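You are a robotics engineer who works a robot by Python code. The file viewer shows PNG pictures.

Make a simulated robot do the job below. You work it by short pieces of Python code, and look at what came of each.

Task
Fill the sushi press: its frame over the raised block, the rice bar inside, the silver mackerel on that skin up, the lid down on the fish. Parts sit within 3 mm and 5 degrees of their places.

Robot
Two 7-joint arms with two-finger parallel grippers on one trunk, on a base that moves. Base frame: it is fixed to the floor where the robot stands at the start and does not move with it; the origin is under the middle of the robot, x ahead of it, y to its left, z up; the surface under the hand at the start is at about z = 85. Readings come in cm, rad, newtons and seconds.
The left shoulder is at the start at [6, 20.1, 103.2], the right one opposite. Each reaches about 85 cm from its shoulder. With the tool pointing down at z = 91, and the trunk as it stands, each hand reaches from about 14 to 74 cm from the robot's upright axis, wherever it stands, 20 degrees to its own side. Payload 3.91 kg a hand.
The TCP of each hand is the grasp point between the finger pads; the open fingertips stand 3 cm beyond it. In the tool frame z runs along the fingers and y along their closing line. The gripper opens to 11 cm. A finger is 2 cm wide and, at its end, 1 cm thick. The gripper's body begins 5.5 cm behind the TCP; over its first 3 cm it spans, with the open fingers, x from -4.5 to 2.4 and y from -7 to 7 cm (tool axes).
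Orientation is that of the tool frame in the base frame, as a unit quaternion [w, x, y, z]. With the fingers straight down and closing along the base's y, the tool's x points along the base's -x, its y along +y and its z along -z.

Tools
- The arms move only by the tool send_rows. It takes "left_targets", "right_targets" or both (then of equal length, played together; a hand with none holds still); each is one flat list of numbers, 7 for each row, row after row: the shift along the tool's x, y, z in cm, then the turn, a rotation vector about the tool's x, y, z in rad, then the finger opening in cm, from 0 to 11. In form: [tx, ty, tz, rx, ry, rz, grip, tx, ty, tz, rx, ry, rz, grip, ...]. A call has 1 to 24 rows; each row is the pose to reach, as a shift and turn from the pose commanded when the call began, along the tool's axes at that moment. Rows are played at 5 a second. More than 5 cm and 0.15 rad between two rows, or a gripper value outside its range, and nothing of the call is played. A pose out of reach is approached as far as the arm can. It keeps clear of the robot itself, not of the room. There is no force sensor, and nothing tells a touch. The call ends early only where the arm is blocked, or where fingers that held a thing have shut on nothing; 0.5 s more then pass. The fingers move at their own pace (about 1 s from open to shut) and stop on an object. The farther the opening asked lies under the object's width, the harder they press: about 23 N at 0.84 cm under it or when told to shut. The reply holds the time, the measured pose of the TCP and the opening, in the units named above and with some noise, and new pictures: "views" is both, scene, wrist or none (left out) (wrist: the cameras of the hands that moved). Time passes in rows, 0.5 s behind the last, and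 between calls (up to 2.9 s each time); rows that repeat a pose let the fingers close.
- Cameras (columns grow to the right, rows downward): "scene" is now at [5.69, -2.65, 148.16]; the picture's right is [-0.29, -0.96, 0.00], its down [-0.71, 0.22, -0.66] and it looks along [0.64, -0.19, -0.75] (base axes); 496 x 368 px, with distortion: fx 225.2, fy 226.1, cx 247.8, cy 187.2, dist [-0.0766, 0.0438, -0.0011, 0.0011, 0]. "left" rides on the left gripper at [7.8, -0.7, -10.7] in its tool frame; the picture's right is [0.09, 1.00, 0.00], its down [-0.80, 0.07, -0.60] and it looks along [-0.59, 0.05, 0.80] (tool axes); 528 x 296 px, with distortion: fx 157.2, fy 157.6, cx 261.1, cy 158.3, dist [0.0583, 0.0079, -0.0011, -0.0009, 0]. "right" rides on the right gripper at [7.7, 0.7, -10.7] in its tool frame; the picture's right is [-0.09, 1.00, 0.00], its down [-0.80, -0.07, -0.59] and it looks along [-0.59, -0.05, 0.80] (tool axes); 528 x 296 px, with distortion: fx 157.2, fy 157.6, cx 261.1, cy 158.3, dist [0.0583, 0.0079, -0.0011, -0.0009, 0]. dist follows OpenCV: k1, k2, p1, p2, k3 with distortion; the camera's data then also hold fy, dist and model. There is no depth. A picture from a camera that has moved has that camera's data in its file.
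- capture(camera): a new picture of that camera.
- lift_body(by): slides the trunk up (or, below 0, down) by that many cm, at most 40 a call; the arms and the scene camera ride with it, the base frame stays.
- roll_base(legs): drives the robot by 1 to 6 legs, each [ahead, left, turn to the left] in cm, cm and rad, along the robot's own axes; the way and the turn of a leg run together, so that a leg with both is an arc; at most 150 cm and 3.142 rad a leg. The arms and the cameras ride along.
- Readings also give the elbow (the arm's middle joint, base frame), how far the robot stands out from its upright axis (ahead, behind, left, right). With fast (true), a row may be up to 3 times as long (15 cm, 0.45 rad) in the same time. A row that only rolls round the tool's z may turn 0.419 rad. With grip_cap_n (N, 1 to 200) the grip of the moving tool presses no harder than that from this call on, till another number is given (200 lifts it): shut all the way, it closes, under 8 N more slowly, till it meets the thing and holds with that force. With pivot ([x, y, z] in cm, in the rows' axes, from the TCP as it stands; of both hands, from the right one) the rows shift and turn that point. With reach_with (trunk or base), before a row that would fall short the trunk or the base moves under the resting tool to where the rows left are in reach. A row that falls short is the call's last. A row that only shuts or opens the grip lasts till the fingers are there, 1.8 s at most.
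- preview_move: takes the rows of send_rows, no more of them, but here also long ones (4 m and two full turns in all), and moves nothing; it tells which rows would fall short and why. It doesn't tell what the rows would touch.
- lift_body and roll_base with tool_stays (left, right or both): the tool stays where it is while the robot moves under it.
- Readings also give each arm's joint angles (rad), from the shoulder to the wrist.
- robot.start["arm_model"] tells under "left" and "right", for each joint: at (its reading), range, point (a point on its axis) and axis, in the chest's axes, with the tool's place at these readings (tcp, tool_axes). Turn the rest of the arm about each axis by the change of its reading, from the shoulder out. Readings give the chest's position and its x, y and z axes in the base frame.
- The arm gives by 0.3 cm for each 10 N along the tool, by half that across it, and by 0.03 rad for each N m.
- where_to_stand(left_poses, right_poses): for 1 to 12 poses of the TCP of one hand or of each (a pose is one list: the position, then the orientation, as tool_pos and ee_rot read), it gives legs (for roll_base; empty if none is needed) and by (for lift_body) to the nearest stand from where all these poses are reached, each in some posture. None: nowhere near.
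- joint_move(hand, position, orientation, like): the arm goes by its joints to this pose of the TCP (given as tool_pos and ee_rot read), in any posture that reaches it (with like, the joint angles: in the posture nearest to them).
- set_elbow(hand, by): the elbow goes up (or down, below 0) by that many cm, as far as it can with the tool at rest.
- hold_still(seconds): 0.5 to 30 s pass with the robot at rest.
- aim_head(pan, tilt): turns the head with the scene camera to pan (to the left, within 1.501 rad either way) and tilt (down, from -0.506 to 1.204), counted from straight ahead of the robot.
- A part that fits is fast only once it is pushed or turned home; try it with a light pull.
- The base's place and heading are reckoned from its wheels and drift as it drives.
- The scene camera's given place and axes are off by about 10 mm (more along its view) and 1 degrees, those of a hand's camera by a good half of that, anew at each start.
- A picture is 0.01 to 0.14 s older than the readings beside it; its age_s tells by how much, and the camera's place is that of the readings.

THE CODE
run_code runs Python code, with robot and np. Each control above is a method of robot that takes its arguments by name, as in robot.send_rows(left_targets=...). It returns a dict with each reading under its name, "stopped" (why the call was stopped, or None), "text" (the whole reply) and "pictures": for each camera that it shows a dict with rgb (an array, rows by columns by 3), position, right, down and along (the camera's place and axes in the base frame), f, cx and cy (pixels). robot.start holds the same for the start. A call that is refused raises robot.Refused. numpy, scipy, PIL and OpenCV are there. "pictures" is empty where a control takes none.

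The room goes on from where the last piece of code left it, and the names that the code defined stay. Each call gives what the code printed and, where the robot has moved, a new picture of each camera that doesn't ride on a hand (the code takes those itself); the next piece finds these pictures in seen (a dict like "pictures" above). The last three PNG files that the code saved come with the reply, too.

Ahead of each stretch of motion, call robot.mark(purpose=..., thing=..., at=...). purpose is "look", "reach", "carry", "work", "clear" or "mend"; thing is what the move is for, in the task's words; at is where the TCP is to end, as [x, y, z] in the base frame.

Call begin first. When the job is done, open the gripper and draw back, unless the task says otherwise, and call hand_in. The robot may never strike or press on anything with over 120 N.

Request:
begin()

```text
The code runs in /workdir/runs/start0.
time_s: 0.0
left_tool_pos: [44.28, 5.78, 111.65]
left_ee_rot: [0.0, 0.0, 1.0, 0.0]
left_finger_gap: 11.01
left_joint angles: [-0.565, 0.443, -0.021, 1.393, -0.29, 1.496, 0.595]
left_elbow: [18.22, 23.2, 134.46]
right_tool_pos: [38.37, -22.87, 115.94]
right_ee_rot: [0.001, 0.0, 1.0, 0.001]
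right_finger_gap: 11.0
right_joint angles: [0.014, 0.066, 0.307, 1.555, -0.356, 1.623, 0.293]
right_elbow: [8.37, -31.6, 134.77]
trunk travel left (down, up): [-47.6, 11.4]
robot x, y, heading: [0.21, -0.01, 0.004]
stands out: [49.4, 28.7, 30.6, 38.9]
chest position: [0.22, -0.1, 103.29]
chest axes: [[1.0, 0.0, -0.0015], [0.0, 1.0, 0.0004], [0.0015, -0.0004, 1.0]]
head pan, tilt: [-0.297, 0.843]
at 0 s; pictures: scene
```

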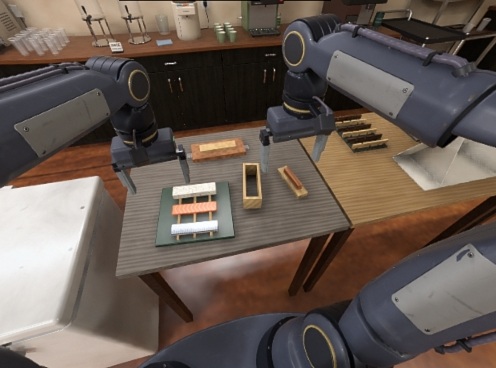

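```python
import cv2, pickle
from PIL import Image
print(robot.start.keys())
print(robot.start['arm_model'])
P0={}
for c in ['scene','left','right']:
    r=robot.capture(camera=c)
    p=r['pictures'][c]; P0[c]=p
    print(c,{k:v for k,v in p.items() if k!='rgb'})
def sv(p,name,box=None,s=3):
    im=p['rgb'] if isinstance(p,dict) else p
    if box: im=im[box[1]:box[3],box[0]:box[2]]
    Image.fromarray(cv2.resize(np.ascontiguousarray(im),None,fx=s,fy=s,interpolation=cv2.INTER_CUBIC)).save(name)
sv(P0['scene'],'s.png',(130,115,340,265),6)
sv(P0['left'],'l.png');sv(P0['right'],'r.png')
```

```text
dict_keys(['stopped', 'text', 'time_s', 'left_tool_pos', 'left_ee_rot', 'left_finger_gap', 'left_joint angles', 'left_elbow', 'right_tool_pos', 'right_ee_rot', 'right_finger_gap', 'right_joint angles', 'right_elbow', 'trunk travel left (down, up)', 'robot x, y, heading', 'stands out', 'chest position', 'chest axes', 'head pan, tilt', 'pictures', 'arm_model'])
{'left': {'at': [-0.56549, 0.44349, -0.02094, 1.39225, -0.28955, 1.49575, 0.59516], 'range': [[-2.25147, 2.25147], [-1.46608, 2.05949], [-2.56563, 2.56563], [0.03491, 2.6529], [-2.86234, 2.86234], [-2.00713, 2.00713], [-3.00197, 3.00197]], 'point': [[5.87, 14.66, -15.09], [5.85, 20.19, 0.02], [9.51, 21.14, 9.43], [18.05, 23.37, 31.38], [26.29, 17.79, 30.65], [43.81, 5.92, 29.1], [43.83, 5.92, 22.1]], 'axis': [[-0.0014, 0.3433, 0.9392], [0.5362, 0.7931, -0.2891], [-0.3609, -0.0942, -0.9278], [0.5202, 0.8054, -0.2841], [-0.8259, 0.5591, 0.0732], [0.5607, 0.828, 0.0007], [-0.0019, 0.0005, 1.0]], 'slides': [False, False, False, False, False, False, False], 'tcp': [43.85, 5.92, 8.6], 'tool_axes': [[-1.0, 0.0, -0.0019], [0.0, 1.0, -0.0004], [0.0019, -0.0005, -1.0]]}, 'right': {'at': [0.01344, 0.0672, 0.30631, 1.55422, -0.35552, 1.62385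, 0.29374], 'range': [[-2.25147, 2.25147], [-1.46608, 2.05949], [-2.56563, 2.56563], [0.03491, 2.6529], [-2.86234, 2.86234], [-2.00713, 2.00713], [-3.00197, 3.00197]], 'point': [[5.87, -14.58, -15.08], [5.85, -20.1, 0.04], [6.51, -23.57, 9.54], [8.07, -31.67, 31.72], [17.61, -28.8, 32.27], [37.9, -22.7, 33.45], [37.92, -22.7, 26.45]], 'axis': [[0.0014, 0.3425, -0.9395], [0.0129, 0.9394, 0.3425], [0.0657, -0.3426, 0.9372], [-0.2886, 0.8926, 0.3465], [0.9562, 0.2875, 0.0557], [-0.2879, 0.9577, -0.0011], [0.0029, -0.0002, -1.0]], 'slides': [False, False, False, False, False, False, False], 'tcp': [37.96, -22.71, 12.95], 'tool_axes': [[-1.0, 0.0017, -0.0029], [0.0017, 1.0, -0.0002], [0.0029, -0.0002, -1.0]]}}
scene {'position': array([  5.69,  -2.65, 148.16]), 'right': array([-0.2919, -0.9565,  0.    ]), 'down': array([-0.715 ,  0.2181, -0.6643]), 'along': array([ 0.6353, -0.1939, -0.7475]), 'f': 225.2, 'cx': 247.8, 'cy': 187.2, 'fy': 226.1, 'dist': array([-0.0766,  0.0438, -0.0011,  0.0011,  0.    ]), 'model': 'radial', 'age_s': 0.032}
left {'position': array([ 36.37,   5.19, 122.5 ]), 'right': array([-8.86e-02,  9.96e-01, -5.00e-04]), 'down': array([0.8017, 0.0716, 0.5934]), 'along': array([ 0.5911,  0.0522, -0.8049]), 'f': 157.2, 'cx': 261.1, 'cy': 158.3, 'fy': 157.6, 'dist': array([ 0.0583,  0.0079, -0.0011, -0.0009,  0.    ]), 'model': 'radial', 'age_s': 0.054}
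right {'position': array([ 30.55, -22.17, 126.66]), 'right': array([8.860e-02, 9.961e-01, 7.000e-04]), 'down': array([ 0.8007, -0.0716,  0.5948]), 'along': array([ 0.5924, -0.0521, -0.8039]), 'f': 157.2, 'cx': 261.1, 'cy': 158.3, 'fy': 157.6, 'dist': array([ 0.0583,  0.0079, -0.0011, -0.0009,  0.    ]), 'model': 'radial', 'age_s': 0.048}
at 0 s; pictures: s.png, l.png, r.png
```

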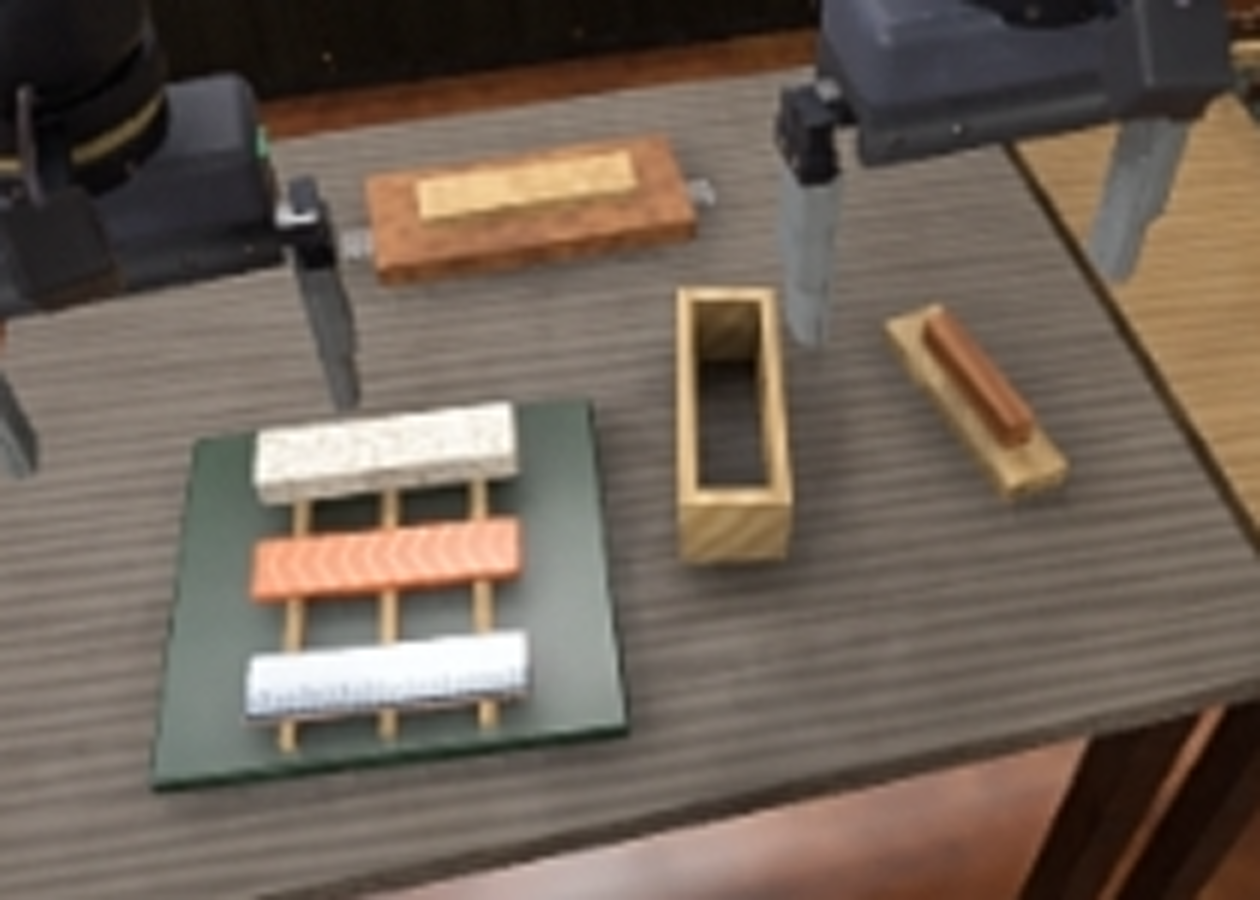

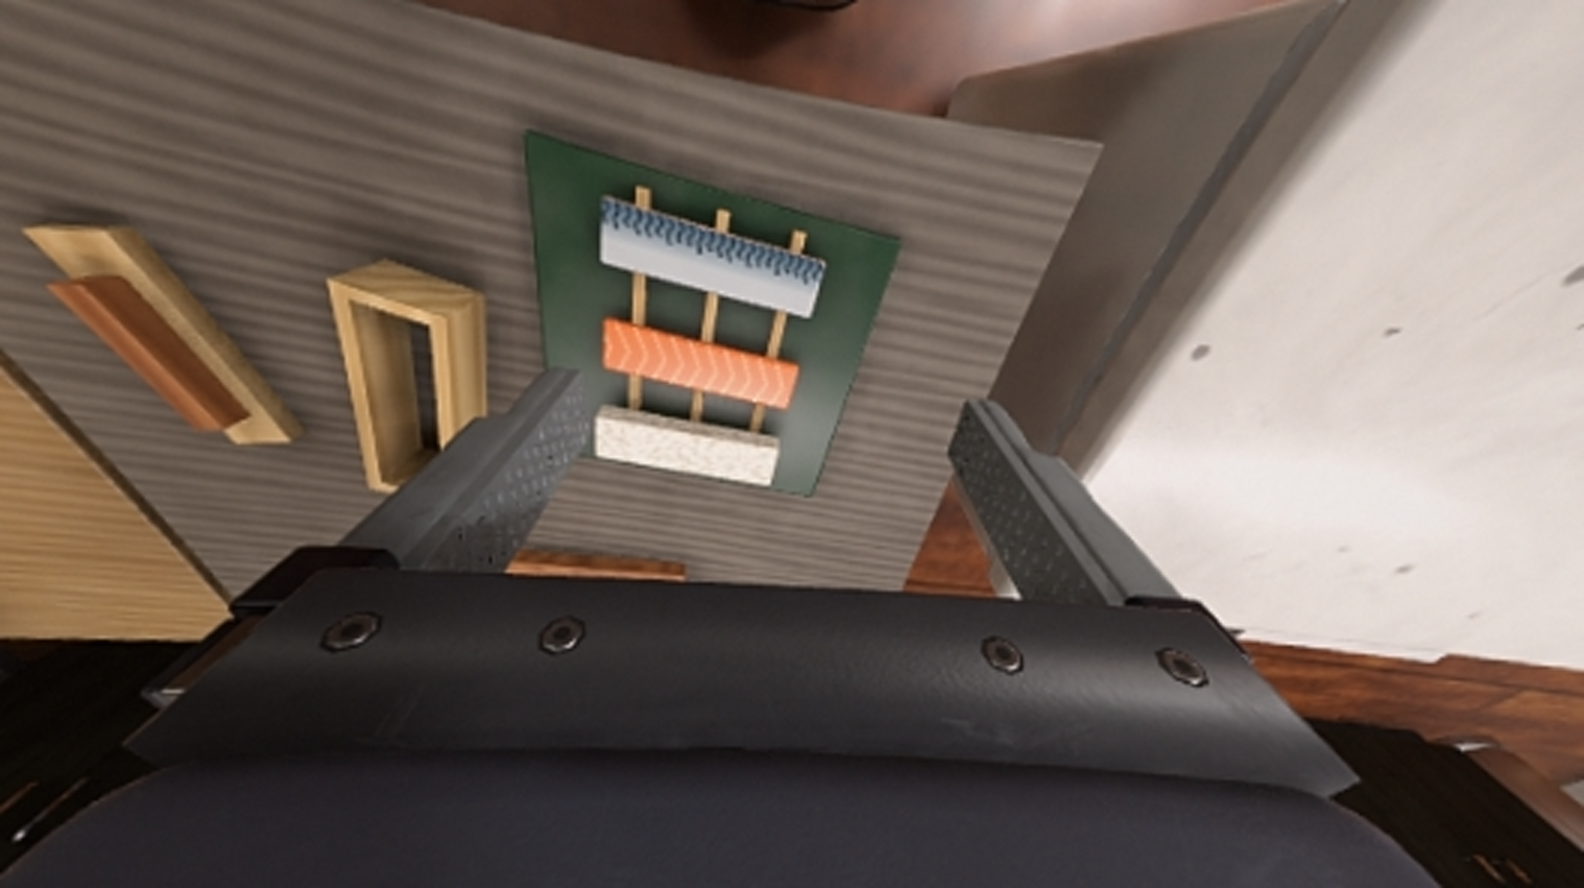

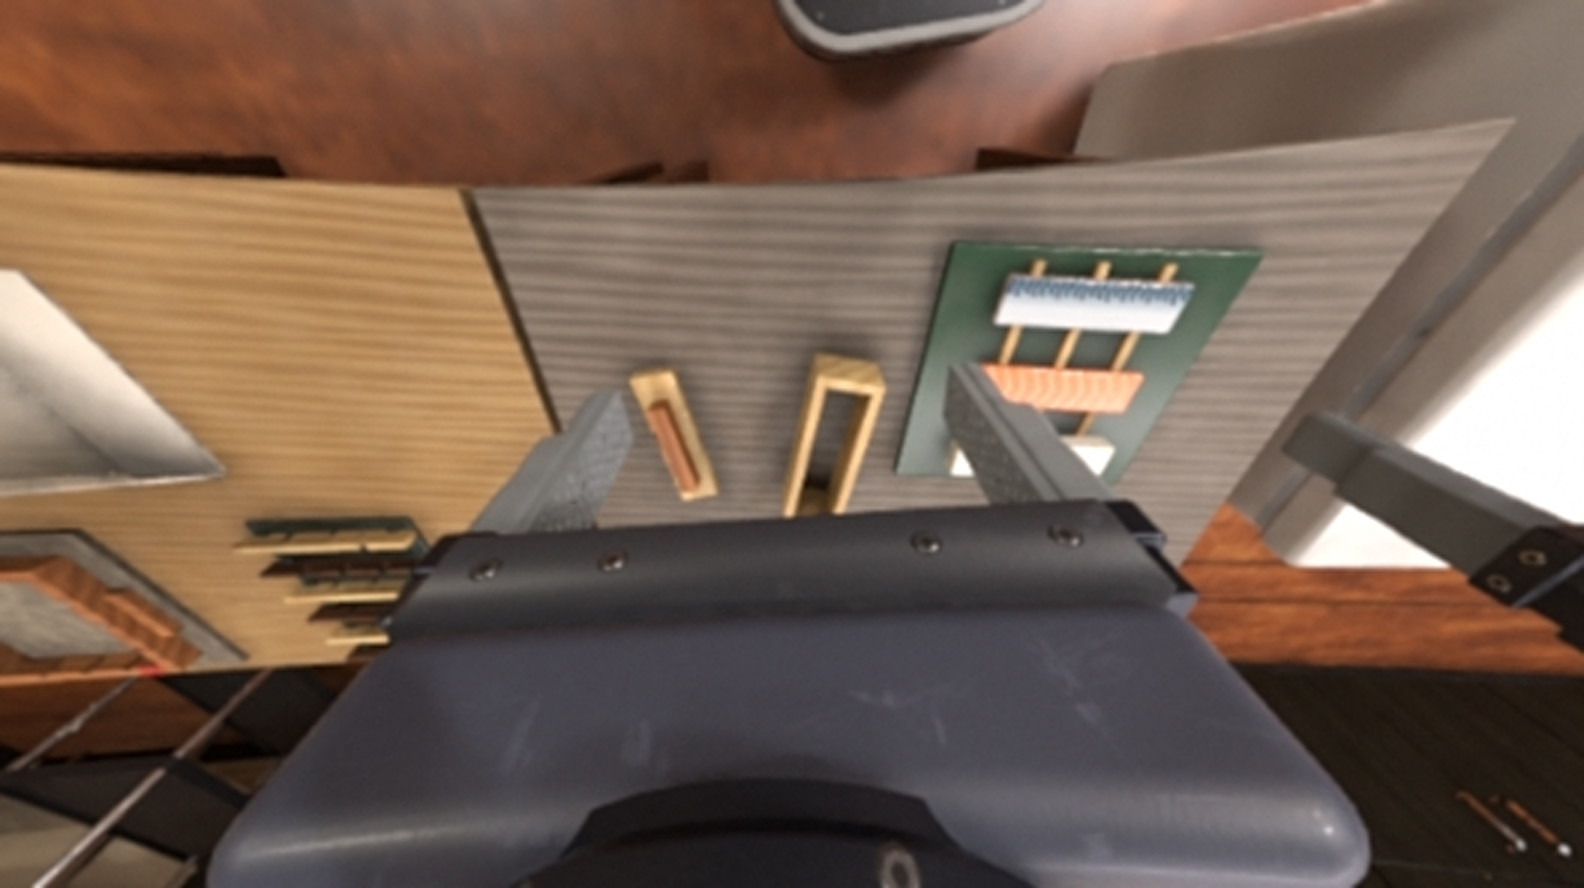

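```python
from scipy.spatial.transform import Rotation as Rot
from scipy.optimize import least_squares
def cap(c,n=8):
    ps=[robot.capture(camera=c)['pictures'][c] for i in range(n)]
    p=dict(ps[0]); p['rgbf']=np.mean([q['rgb'].astype(float) for q in ps],0); p['rgb']=p['rgbf'].round().astype(np.uint8)
    for k in ['position','right','down','along']: p[k]=np.mean([q[k] for q in ps],0)
    return p
def KK(p): return np.array([[p['f'],0,p['cx']],[0,p['fy'],p['cy']],[0,0,1.]])
def RR(p):
    M=np.stack([p['right'],p['down'],p['along']],1); u,s,v=np.linalg.svd(M); return u@v
def ray(p,uv):
    x=cv2.undistortPointsIter(np.array(uv,float).reshape(-1,1,2),KK(p),np.array(p['dist']),None,None,(3,100,1e-9)).reshape(-1,2)
    d=np.c_[x,np.ones(len(x))]@RR(p).T
    return d/np.linalg.norm(d,axis=1)[:,None]
def onz(p,uv,z):
    d=ray(p,uv); return p['position']+d*((z-p['position'][2])/d[:,2])[:,None]
def proj(p,X):
    X=(np.array(X,float).reshape(-1,3)-p['position'])@RR(p)
    x=X[:,0]/X[:,2];y=X[:,1]/X[:,2];k1,k2,p1,p2,k3=p['dist'];r2=x*x+y*y
    g=1+k1*r2+k2*r2*r2
    return np.c_[p['f']*(x*g+2*p1*x*y+p2*(r2+2*x*x))+p['cx'],p['fy']*(y*g+p1*(r2+2*y*y)+2*p2*x*y)+p['cy']]
def zoom(p,name,box,s=12,step=5,segs=None,gain=1.0):
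    im=np.clip(p['rgbf'][box[1]:box[3],box[0]:box[2]]*gain,0,255).astype(np.float32)
    im=np.clip(cv2.resize(im,None,fx=s,fy=s,interpolation=cv2.INTER_CUBIC),0,255).astype(np.uint8).copy()
    T=lambda u,v:((u-box[0]+.5)*s-.5,(v-box[1]+.5)*s-.5)
    for u in range(box[0],box[2]):
        if u%step==0:
            x=int(round(T(u,0)[0])); cv2.line(im,(x,0),(x,8),(0,255,255),1); cv2.putText(im,str(u),(x-12,20),0,.4,(0,255,255),1)
            for v in range(box[1],box[3]):
                if v%step==0 and segs is None: cv2.circle(im,(x,int(round(T(0,v)[1]))),1,(0,255,255),-1)
    for v in range(box[1],box[3]):
        if v%step==0:
            y=int(round(T(0,v)[1])); cv2.line(im,(0,y),(8,y),(0,255,255),1); cv2.putText(im,str(v),(10,y+4),0,.4,(0,255,255),1)
    if segs is not None:
        for a,b in segs:
            uv=proj(p,np.linspace(a,b,12)); q=np.array([T(*k) for k in uv])
            if np.abs(q).max()<1e4: cv2.polylines(im,[(q*16).round().astype(np.int32)],False,(255,0,255),1,cv2.LINE_AA,4)
    if name: Image.fromarray(im).save(name)
    return im
P0={c:cap(c) for c in ['scene','left','right']}
zoom(P0['scene'],'a.png',(232,155,317,215),16)
zoom(P0['scene'],'b.png',(180,128,260,170),16)
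zoom(P0['scene'],'c.png',(150,175,240,252),14)
```

```text
at 0 s; pictures: a.png, b.png, c.png
```

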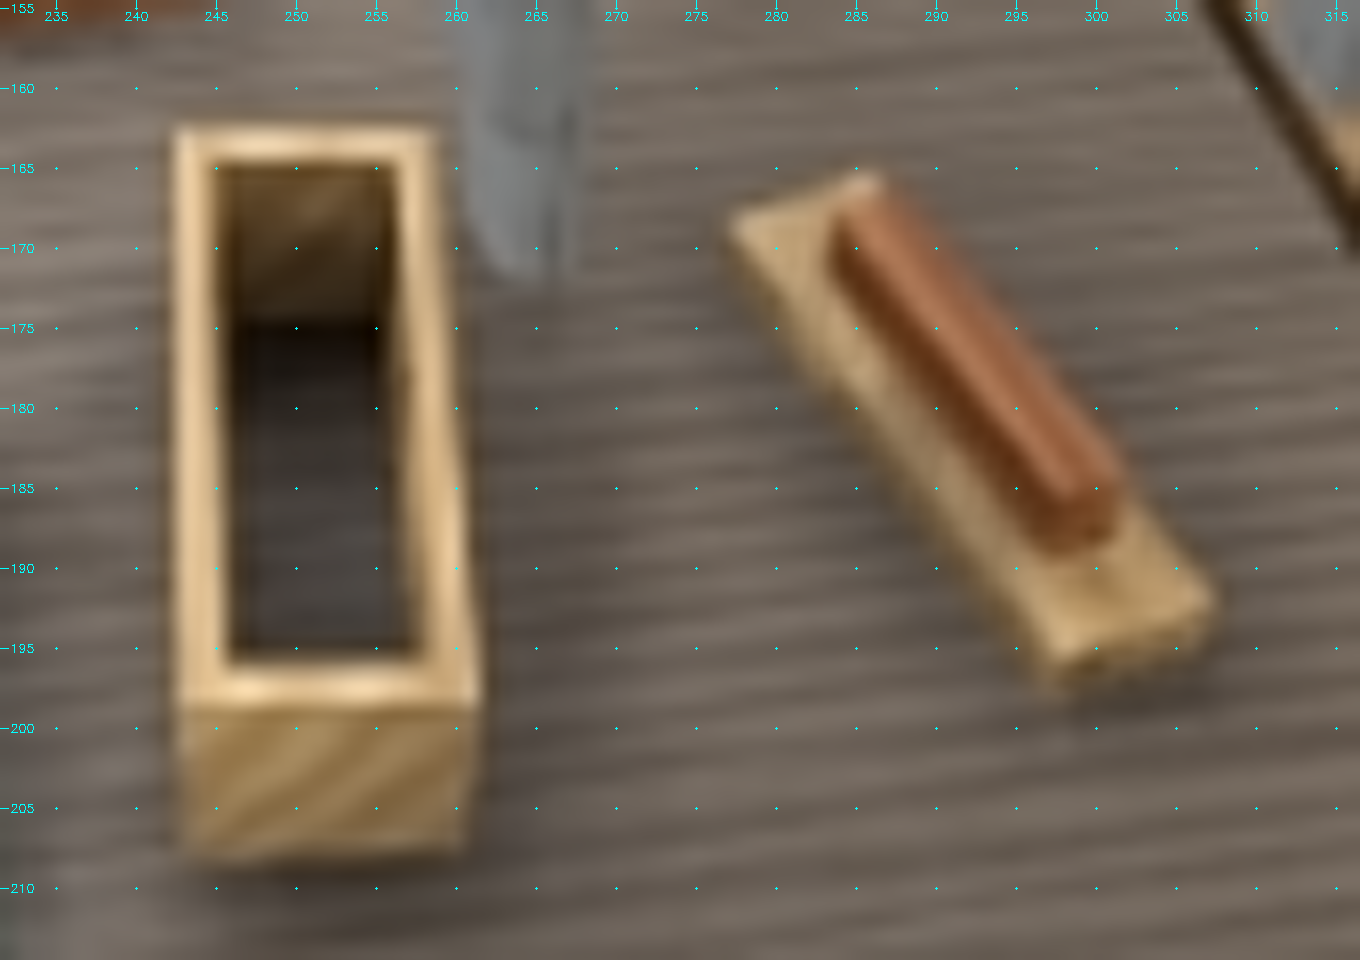

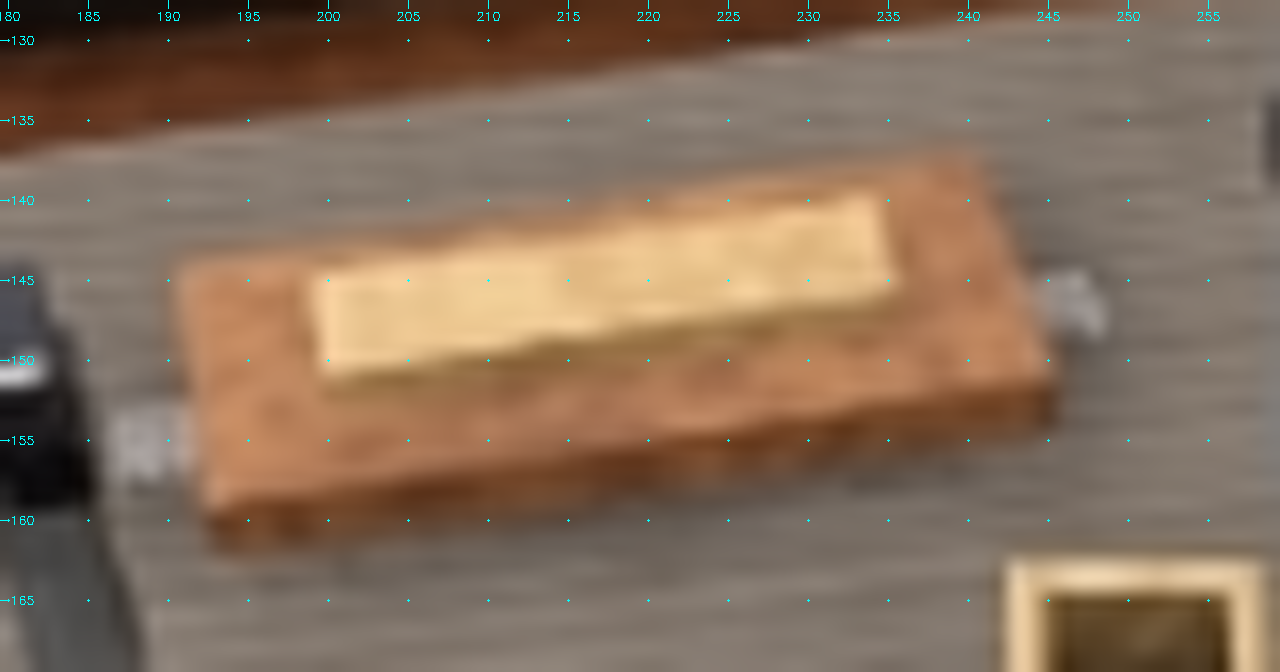

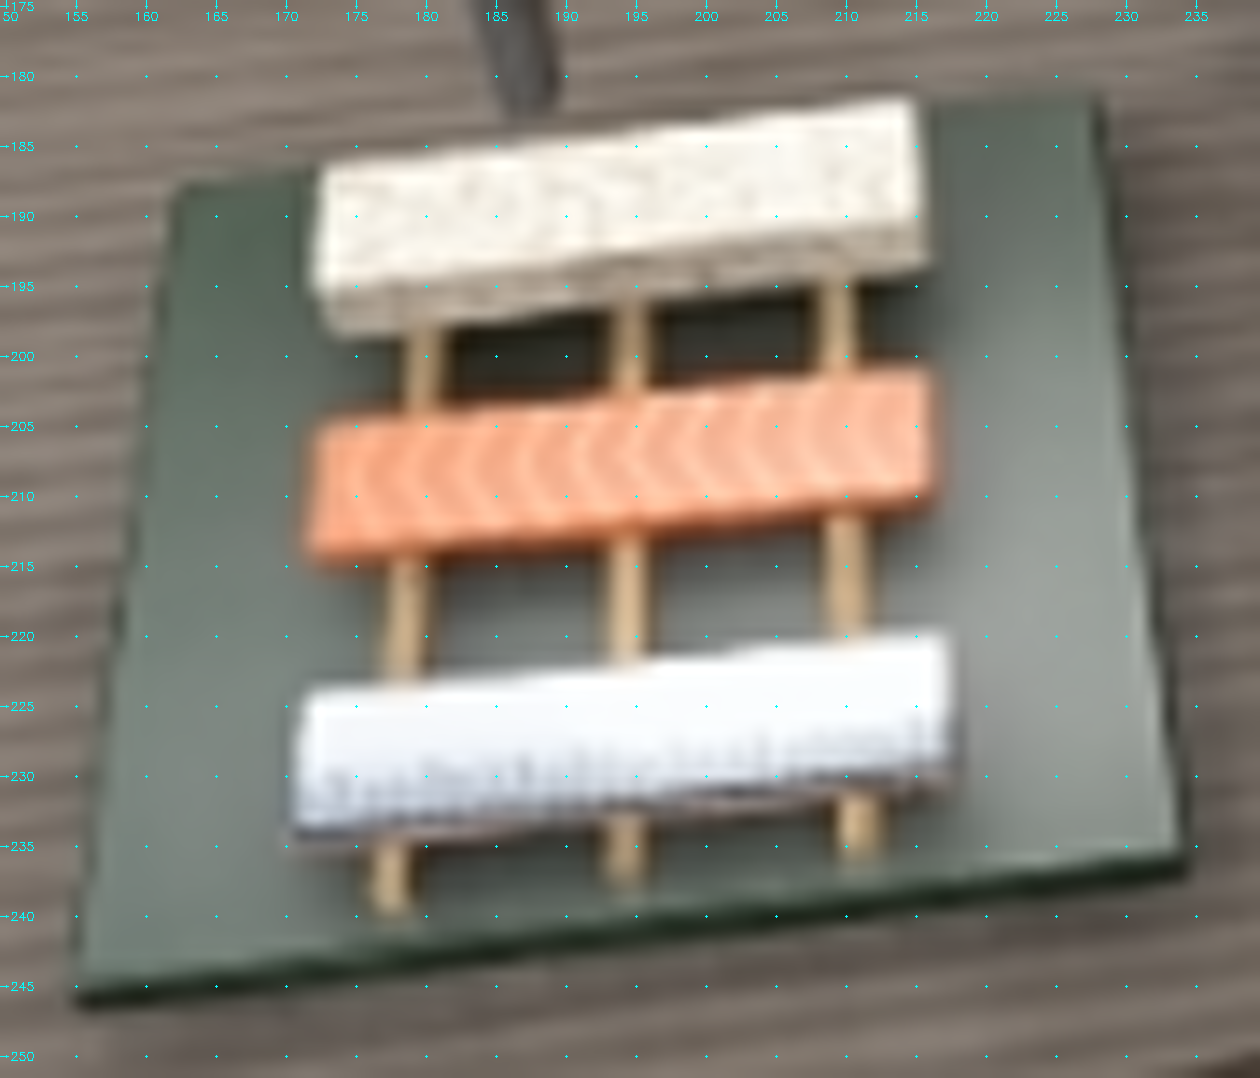

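```python
zoom(P0['left'],'a.png',(168,36,306,172),9)
zoom(P0['left'],'b.png',(0,65,170,172),9)
zoom(P0['right'],'c.png',(200,70,428,180),7)
```

```text
at 0 s; pictures: a.png, b.png, c.png
```

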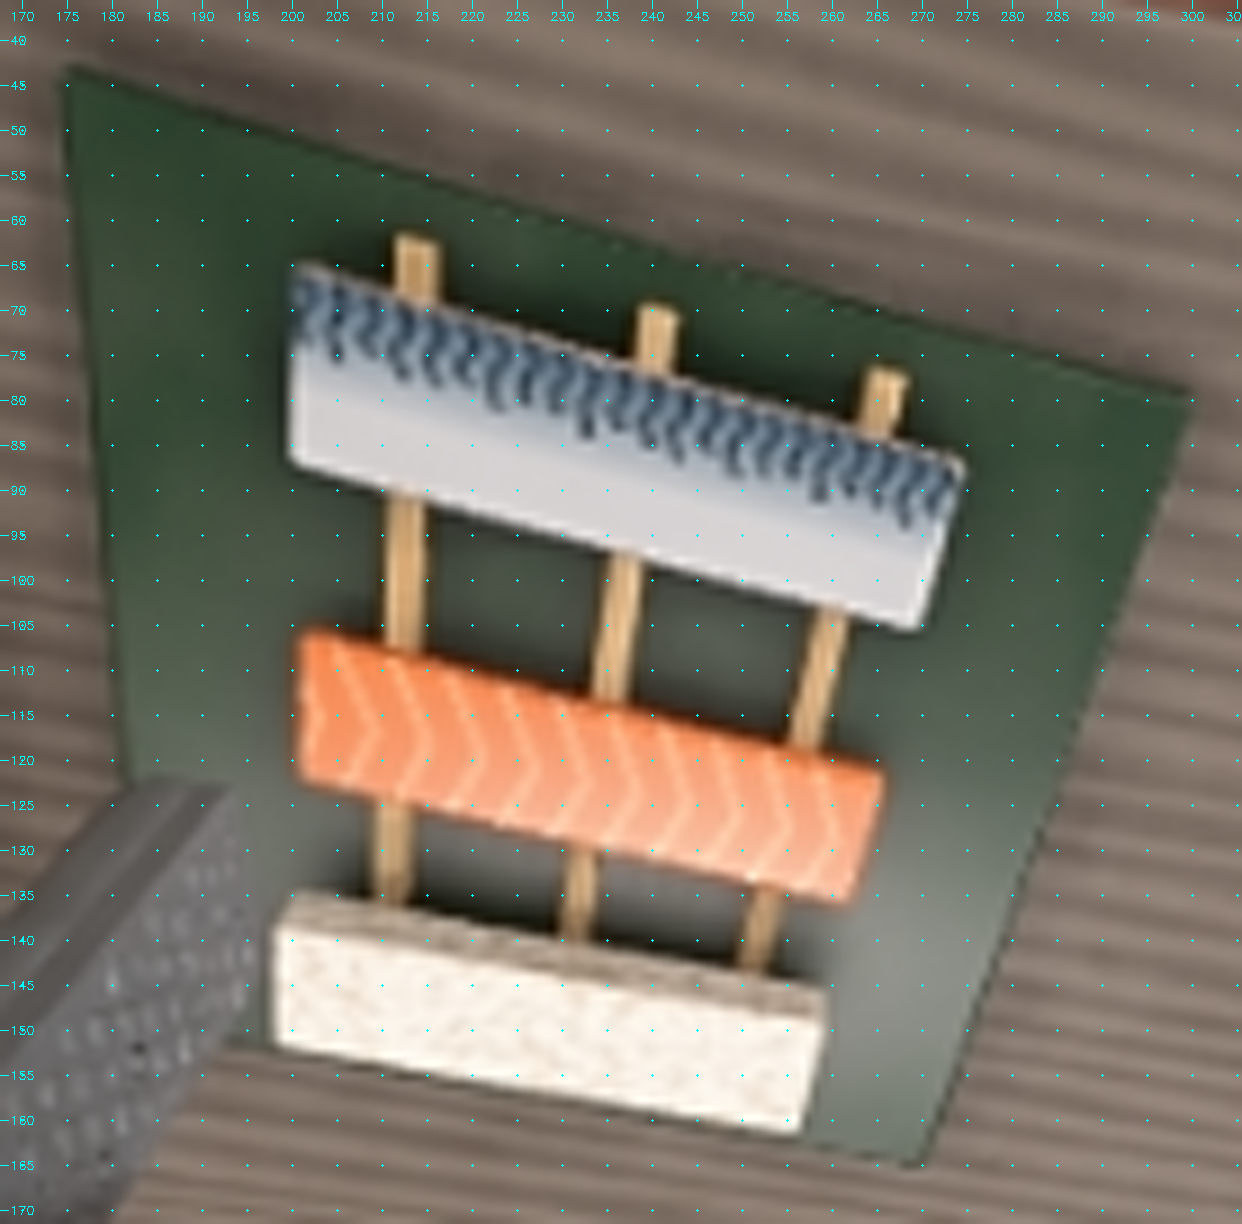

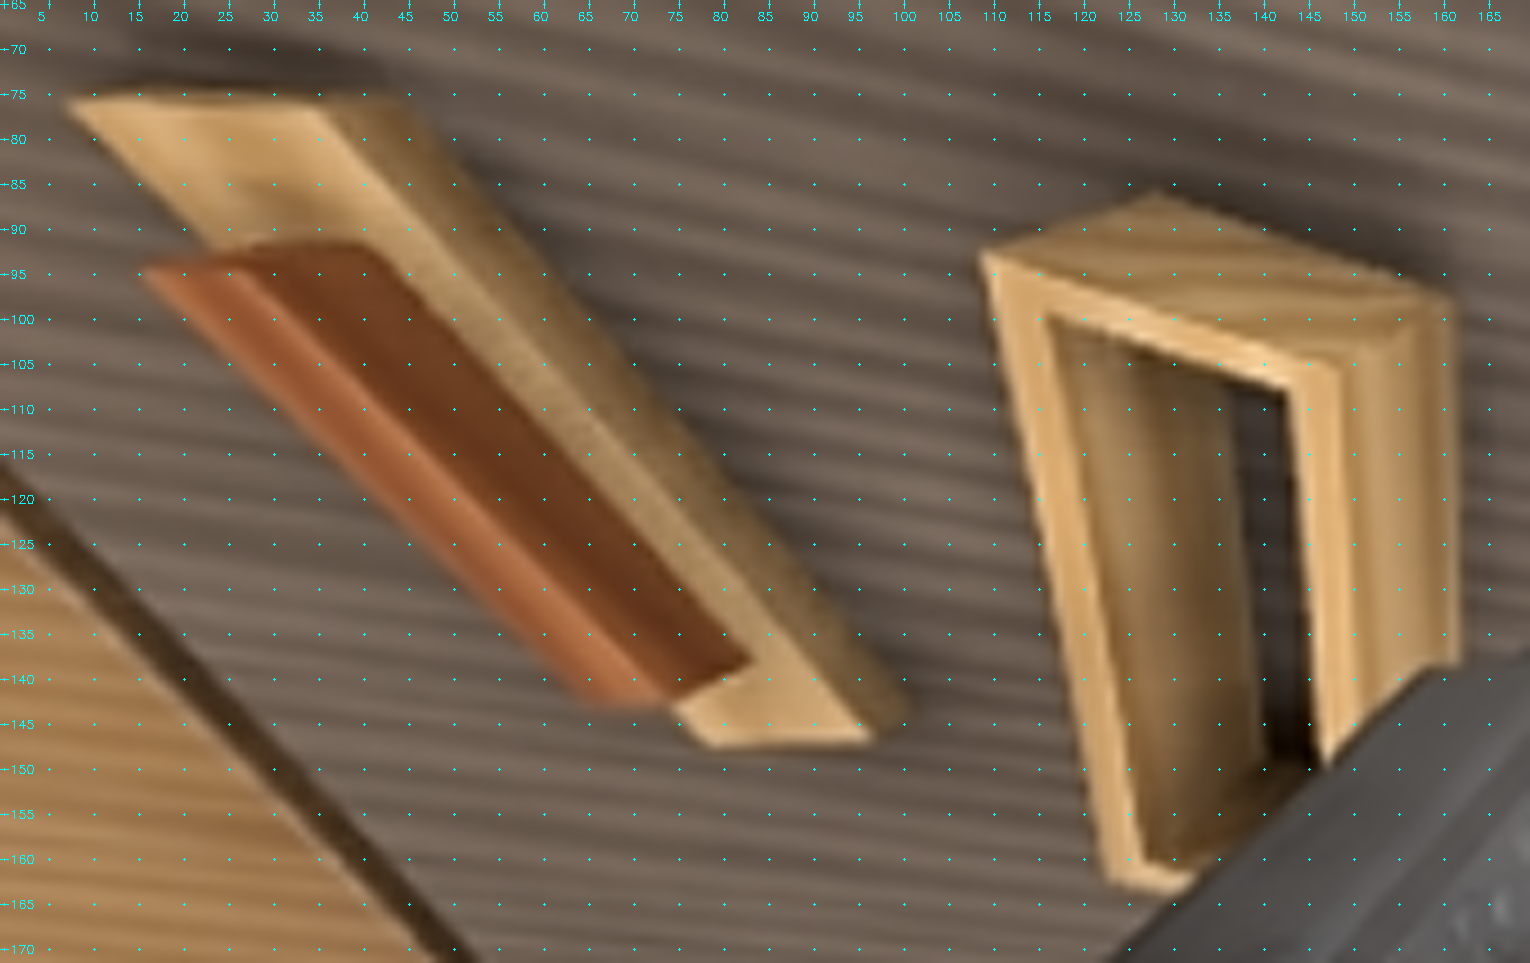

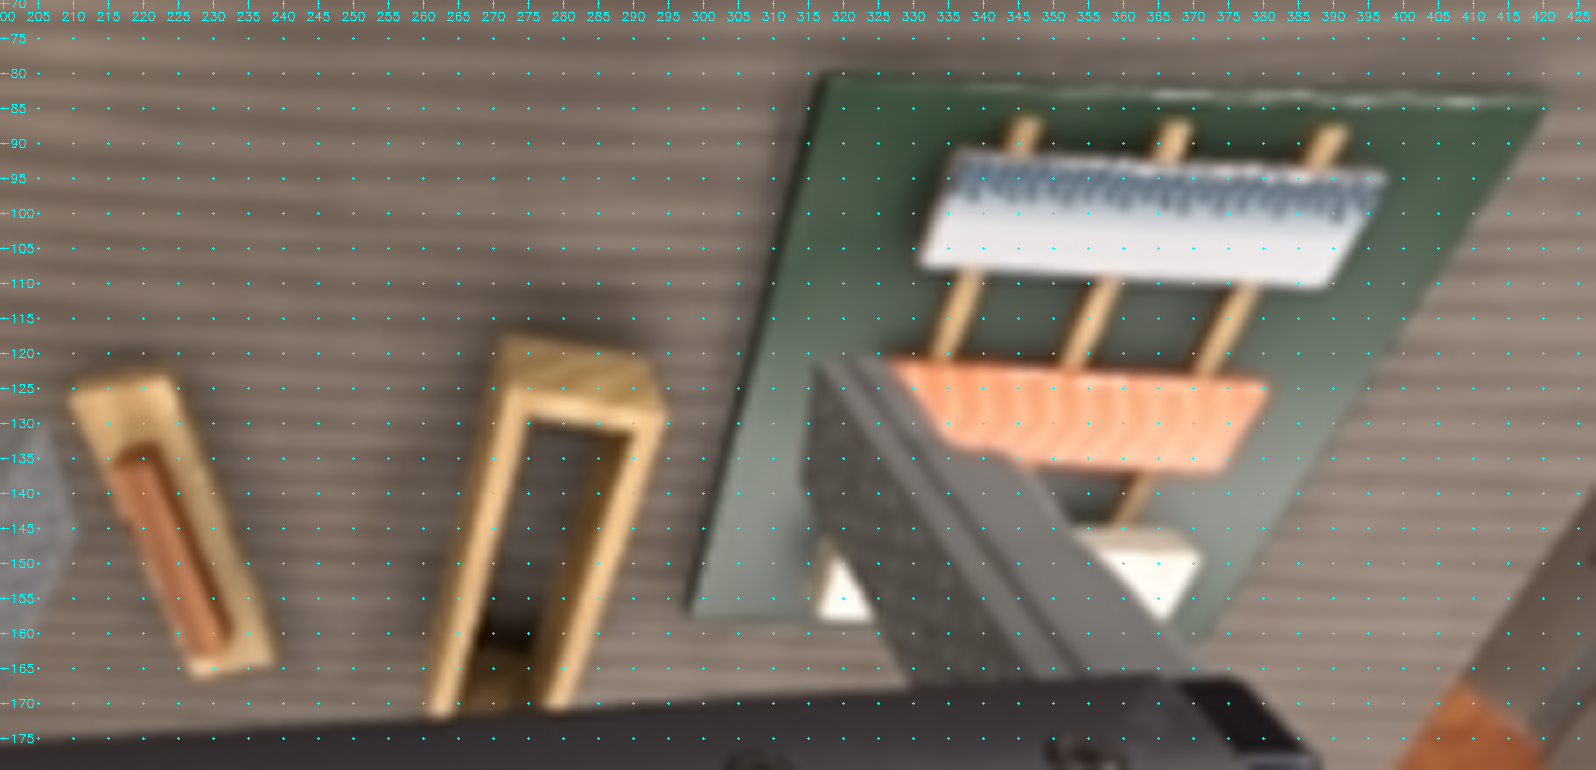

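```python
def qR(q): return Rot.from_quat([q[1],q[2],q[3],q[0]]).as_matrix()
def corr(p,e):
    R=RR(p); q=dict(p); q['position']=p['position']+R@e[:3]; R2=R@Rot.from_rotvec(e[3:]).as_matrix()
    q['right'],q['down'],q['along']=R2.T; return q
V={'s0':('scene',P0['scene']),'l0':('left',P0['left']),'r0':('right',P0['right'])}
par=dict(zt=85,
 fr_x=55,fr_y=-18,fr_t=-.3,fr_A=16,fr_B=6,fr_H=5,fr_w=.9,
 lid_x=55,lid_y=-33,lid_t=.1,lid_A=14,lid_B=4,lid_H=1.2,h_A=10,h_B=1.5,h_H=2,
 ba_x=75,ba_y=-10,ba_t=-.1,ba_A=9,ba_B=21,ba_H=2,bl_A=4,bl_B=14,bl_H=1,
 tr_x=48,tr_y=3,tr_t=-.15,tr_A=22,tr_B=24,tr_H=.8,rk_H=2,
 ri_x=55,ri_y=2,ri_t=-.15,ri_A=4,ri_B=14,ri_H=2,
 sa_x=49,sa_y=3,sa_t=-.15,sa_A=4,sa_B=14,sa_H=.8,
 ma_x=42,ma_y=4,ma_t=-.15,ma_A=4,ma_B=14,ma_H=.8)
def boxes(P):
    g=lambda n:(P[n+'_x'],P[n+'_y'],P[n+'_t']); z=P['zt']; B={}
    B['fr']=g('fr')+(P['fr_A'],P['fr_B'],z,z+P['fr_H'])
    B['fi']=g('fr')+(P['fr_A']-2*P['fr_w'],P['fr_B']-2*P['fr_w'],z,z+P['fr_H'])
    B['lid']=g('lid')+(P['lid_A'],P['lid_B'],z,z+P['lid_H'])
    B['h']=g('lid')+(P['h_A'],P['h_B'],z+P['lid_H'],z+P['lid_H']+P['h_H'])
    B['ba']=g('ba')+(P['ba_A'],P['ba_B'],z,z+P['ba_H'])
    B['bl']=g('ba')+(P['bl_A'],P['bl_B'],z+P['ba_H'],z+P['ba_H']+P['bl_H'])
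    B['tr']=g('tr')+(P['tr_A'],P['tr_B'],z,z+P['tr_H'])
    for n in ['ri','sa','ma']: B[n]=g(n)+(P[n+'_A'],P[n+'_B'],z+P['rk_H'],z+P['rk_H']+P[n+'_H'])
    return B
def cor(b,c):
    sa=1 if c[0]=='+' else -1; sb=1 if c[1]=='+' else -1
    x,y,t,A,Bb,z0,z1=b; a=sa*A/2; bb=sb*Bb/2
    return np.array([x+a*np.cos(t)-bb*np.sin(t),y+a*np.sin(t)+bb*np.cos(t),z0 if c[2:]=='b' else z1])
def bsegs(b,bottom=True):
    o=['++','+-','--','-+']; S=[]
    for i in range(4):
        S.append((cor(b,o[i]),cor(b,o[(i+1)%4])))
        if bottom: S+= [(cor(b,o[i]+'b'),cor(b,o[(i+1)%4]+'b')),(cor(b,o[i]),cor(b,o[i]+'b'))]
    return S
OBS={'s0':{
'fr':{'++':(242.2,162.3),'+-':(258.7,162.4),'-+':(242.6,198.6),'--':(261.6,198.6),'-+b':(243,208.5),'--b':(260.6,208)},
'fi':{'++':(244.9,164.6),'+-':(256.3,164.6),'-+':(245.5,196),'--':(258.4,196)},
'lid':{'++':(276.7,168.2),'+-':(286.3,165.1),'-+':(297.2,195.7),'--':(307.7,191.8),'-+b':(296.7,198.5)},
'bl':{'++':(198.6,144.6),'+-':(234.2,139.5),'-+':(199.6,151.3),'--':(235.7,145.7),'-+b':(199.8,152.8),'--b':(235.7,147.2)},
'ba':{'++':(190.3,143.7),'+-':(240.3,136.7),'-+':(192.3,159),'--':(245.8,151),'-+b':(193,162.5),'--b':(245.6,154.3)},
'ri':{'++':(172.5,186.2),'+-':(215,181.4),'-+':(171.8,195.3),'--':(215.6,190.3),'-+b':(173,198.8),'--b':(216,193.6)},
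'sa':{'++':(172.1,204.8),'+-':(216,200.5),'-+':(171.2,214.2),'--':(216.7,209.6)},
'ma':{'++':(171.2,223.9),'+-':(217.3,219.6),'-+':(170.3,234.2),'--':(217.7,229.6)},
'tr':{'++':(161.8,187.6),'+-':(228,181.2),'-+':(154.8,245.2),'--':(234.2,235.6),'-+b':(155,246.9),'--b':(234.3,237.4)}},
'l0':{
'ma':{'--':(199.8,65.3),'-+':(275,87.2),'+-':(199.7,87),'++':(269.7,105.8)},
'sa':{'--':(200.7,105.8),'-+':(266,121.8),'+-':(200.7,122.2),'++':(261.8,136.1)},
'ri':{'--':(198,138.2),'-+':(259.2,149),'+-':(198.1,151.8),'++':(256.5,161.6),'--b':(200,134.3),'-+b':(259.3,145.5)},
'tr':{'--':(174.3,42.5),'-+':(300,79),'++':(270,165.2)},
'fr':{'--':(108.3,92.4),'-+':(148.4,105.3),'+-':(122.5,162.6),'--b':(128,85.8),'-+b':(161.7,98)},
'fi':{'--':(115.6,99.3),'-+':(142.7,108.1),'+-':(126.6,160)},
'lid':{'--':(6.5,75.8),'-+':(35,76.5),'+-':(78,147.6),'++':(97,147),'-+b':(44,75.5),'++b':(102,144)},
'h':{'--':(14.5,94),'-+':(26,94.3),'+-':(65,143.5),'++':(74.5,143),'-+b':(41,91.7),'++b':(83.3,138)}},
'r0':{
'lid':{'--':(209.2,125.3),'-+':(223.5,123.3),'+-':(227.3,166.6),'++':(238.8,164.3)},
'fr':{'--':(271.7,125),'-+':(294.8,128),'--b':(271.3,117.5),'-+b':(291.5,120.5)},
'fi':{'--':(275,129),'-+':(290.3,131.2)},
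'ma':{'--':(336.3,91.3),'-+':(397.7,94.5),'+-':(330.9,107.6),'++':(389,110.7)},
'sa':{'-+':(381,124.3),'++':(374.2,137)},
'ri':{'-+':(371.3,148.6),'++':(365.7,158.2),'+-':(316.2,158)},
'tr':{'--':(317.3,80),'-+':(421,83),'+-':(298.3,157.5)}}}
cams=['scene','left','right']
sig={'scene':np.array([.6,.6,1.0,.01,.01,.01]),'left':np.array([.35,.35,.6,.006,.006,.006]),'right':np.array([.35,.35,.6,.006,.006,.006])}
def fit0():
    keys=list(par)
    def un(x): return dict(zip(keys,x[:len(keys)])),{c:x[len(keys)+6*i:len(keys)+6*i+6] for i,c in enumerate(cams)}
    def res(x):
        P,E=un(x);B=boxes(P);r=[]
        for v,o in OBS.items():
            p=corr(V[v][1],E[V[v][0]])
            X=[cor(B[n],c) for n in o for c in o[n]];U=[o[n][c] for n in o for c in o[n]]
            r.append(((proj(p,X)-U)/.4).ravel())
        for c in cams:r.append(E[c]/sig[c])
        r.append([(P['zt']-85)/1.0])
        return np.concatenate(r)
    s=least_squares(res,np.r_[[par[k] for k in keys],np.zeros(18)],loss='soft_l1')
    sd=np.sqrt(np.diag(np.linalg.pinv(s.jac.T@s.jac)))
    P,E=un(s.x)
    print('rms',np.sqrt(np.mean(s.fun**2)))
    print('; '.join(f'{k}={P[k]:.3f}±{sd[i]:.2f}' for i,k in enumerate(keys)));print({c:E[c].round(3) for c in E})
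    return P,E
PP,EE=fit0()
```

```text
rms 0.6327026955296062
zt=85.347±0.84; fr_x=56.182±0.69; fr_y=-20.231±0.36; fr_t=-0.269±0.01; fr_A=16.822±0.29; fr_B=6.060±0.11; fr_H=5.090±0.12; fr_w=0.944±0.04; lid_x=55.054±0.70; lid_y=-35.572±0.53; lid_t=0.126±0.01; lid_A=14.890±0.24; lid_B=4.121±0.09; lid_H=1.435±0.08; h_A=9.959±0.17; h_B=1.669±0.07; h_H=2.203±0.06; ba_x=80.576±1.02; ba_y=-13.103±0.39; ba_t=-0.054±0.01; ba_A=10.061±0.35; ba_B=21.890±0.37; ba_H=1.874±0.21; bl_A=4.126±0.28; bl_B=15.054±0.29; bl_H=1.022±0.16; tr_x=51.938±0.65; tr_y=0.555±0.33; tr_t=-0.148±0.01; tr_A=22.819±0.38; tr_B=23.776±0.37; tr_H=0.891±0.16; rk_H=2.037±0.21; ri_x=58.810±0.71; ri_y=-0.523±0.33; ri_t=-0.127±0.01; ri_A=3.904±0.11; ri_B=14.608±0.24; ri_H=1.837±0.15; sa_x=51.884±0.65; sa_y=0.585±0.33; sa_t=-0.161±0.01; sa_A=3.746±0.10; sa_B=14.382±0.25; sa_H=0.468±0.23; ma_x=44.540±0.59; ma_y=1.577±0.33; ma_t=-0.165±0.01; ma_A=3.713±0.08; ma_B=14.347±0.23; ma_H=0.448±0.21
{'scene': array([ 0.432,  0.449,  0.763, -0.009,  0.006, -0.008]), 'left': array([ 0.129, -0.171,  0.821,  0.   ,  0.004,  0.008]), 'right': array([-0.006,  0.471, -1.572,  0.003, -0.003, -0.002])}
at 0 s; pictures: none, as the robot has not moved
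```

```python
np.set_printoptions(precision=3,suppress=True,linewidth=160)
ps=corr(P0['scene'],EE['scene']);pr=corr(P0['right'],EE['right']);pl=corr(P0['left'],EE['left'])
print('table corners',onz(ps,[(116,277),(352,227),(136,143),(290,124)],85.3))
print('legs at floor',onz(ps,[(190,321),(292,294),(306,292)],0))
print('white box floor',onz(ps,[(159,300),(158,350),(120,366)],0))
print('white box floor, left cam',onz(pl,[(318,28),(315,40),(400,8)],0), onz(pr,[(368,22),(360,45),(430,8)],0))
for z in (80,88,95,103): print('chest',z,onz(ps,[(135,365),(180,338),(220,321),(260,314),(300,313)],z)[:,:2].round(1).tolist())
for z in (15,30): print('base',z,onz(pr,[(260,2),(268,16),(285,19),(320,14),(345,3)],z)[:,:2].round(1).tolist())
def Rdown(yaw): return Rot.from_euler('z',yaw).as_matrix()@np.diag([-1.,1,-1])
def Rq(R):
    q=Rot.from_matrix(R).as_quat(); return [q[3],q[0],q[1],q[2]]
def pose(p,yaw): return [float(v) for v in list(p)+Rq(Rdown(yaw))]
h=np.pi/2
r=robot.where_to_stand(left_poses=[pose([58.8,-.5,91.3],-.127-h),pose([44.5,1.6,90.4],-.165-h),pose([80.6,-13.1,95.4],-.054-h),pose([80.6,-13.1,101],-.054-h)],
 right_poses=[pose([56.2,-20.2,90],-.269),pose([55,-35.6,90],.126),pose([80.6,-13.1,92],-.054+h),pose([80.6,-13.1,101],-.054+h)])
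print(r['text'])
r=robot.where_to_stand(right_poses=[pose([58.8,-.5,91.3],-.127+h),pose([44.5,1.6,90.4],-.165+h),pose([56.2,-20.2,90],-.269),pose([55,-35.6,90],.126),pose([80.6,-13.1,92],-.054+h),pose([80.6,-13.1,101],-.054+h)])
print(r['text'])
sv(P0['scene'],'a.png',None,3)
```

```text
table corners [[ 36.161  25.028  85.3  ]
 [ 31.577 -46.743  85.3  ]
 [ 96.345  21.053  85.3  ]
 [ 90.628 -51.057  85.3  ]]
legs at floor [[ 39.269  20.316   0.   ]
 [ 36.213 -42.704   0.   ]
 [ 34.694 -51.626   0.   ]]
white box floor [[55.968 37.098  0.   ]
 [30.111 38.942  0.   ]
 [28.853 58.128  0.   ]]
white box floor, left cam [[29.908 38.929  0.   ]
 [35.151 38.874  0.   ]
 [20.612 79.832  0.   ]] [[29.908 41.233  0.   ]
 [40.171 40.172  0.   ]
 [29.219 71.98   0.   ]]
chest 80 [[15.4, 21.5], [17.9, 10.6], [18.8, -0.1], [17.4, -10.8], [14.5, -21.3]]
chest 88 [[14.3, 18.6], [16.4, 9.0], [17.3, -0.4], [16.0, -9.9], [13.4, -19.1]]
chest 95 [[13.3, 16.0], [15.2, 7.5], [15.9, -0.7], [14.8, -9.1], [12.5, -17.2]]
chest 103 [[12.1, 13.1], [13.7, 5.9], [14.4, -1.1], [13.4, -8.2], [11.5, -15.1]]
base 15 [[16.6, -21.7], [21.7, -18.0], [23.7, -9.2], [23.8, 8.7], [21.5, 20.3]]
base 30 [[18.3, -21.8], [22.8, -18.6], [24.5, -10.9], [24.6, 4.6], [22.6, 14.6]]
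legs: None
by: None
legs: [[15.0, 0.0, 0.0], [0.0, 0.0, 0.524]]
by: 10.0
at 0 s; pictures: scene, a.png
```

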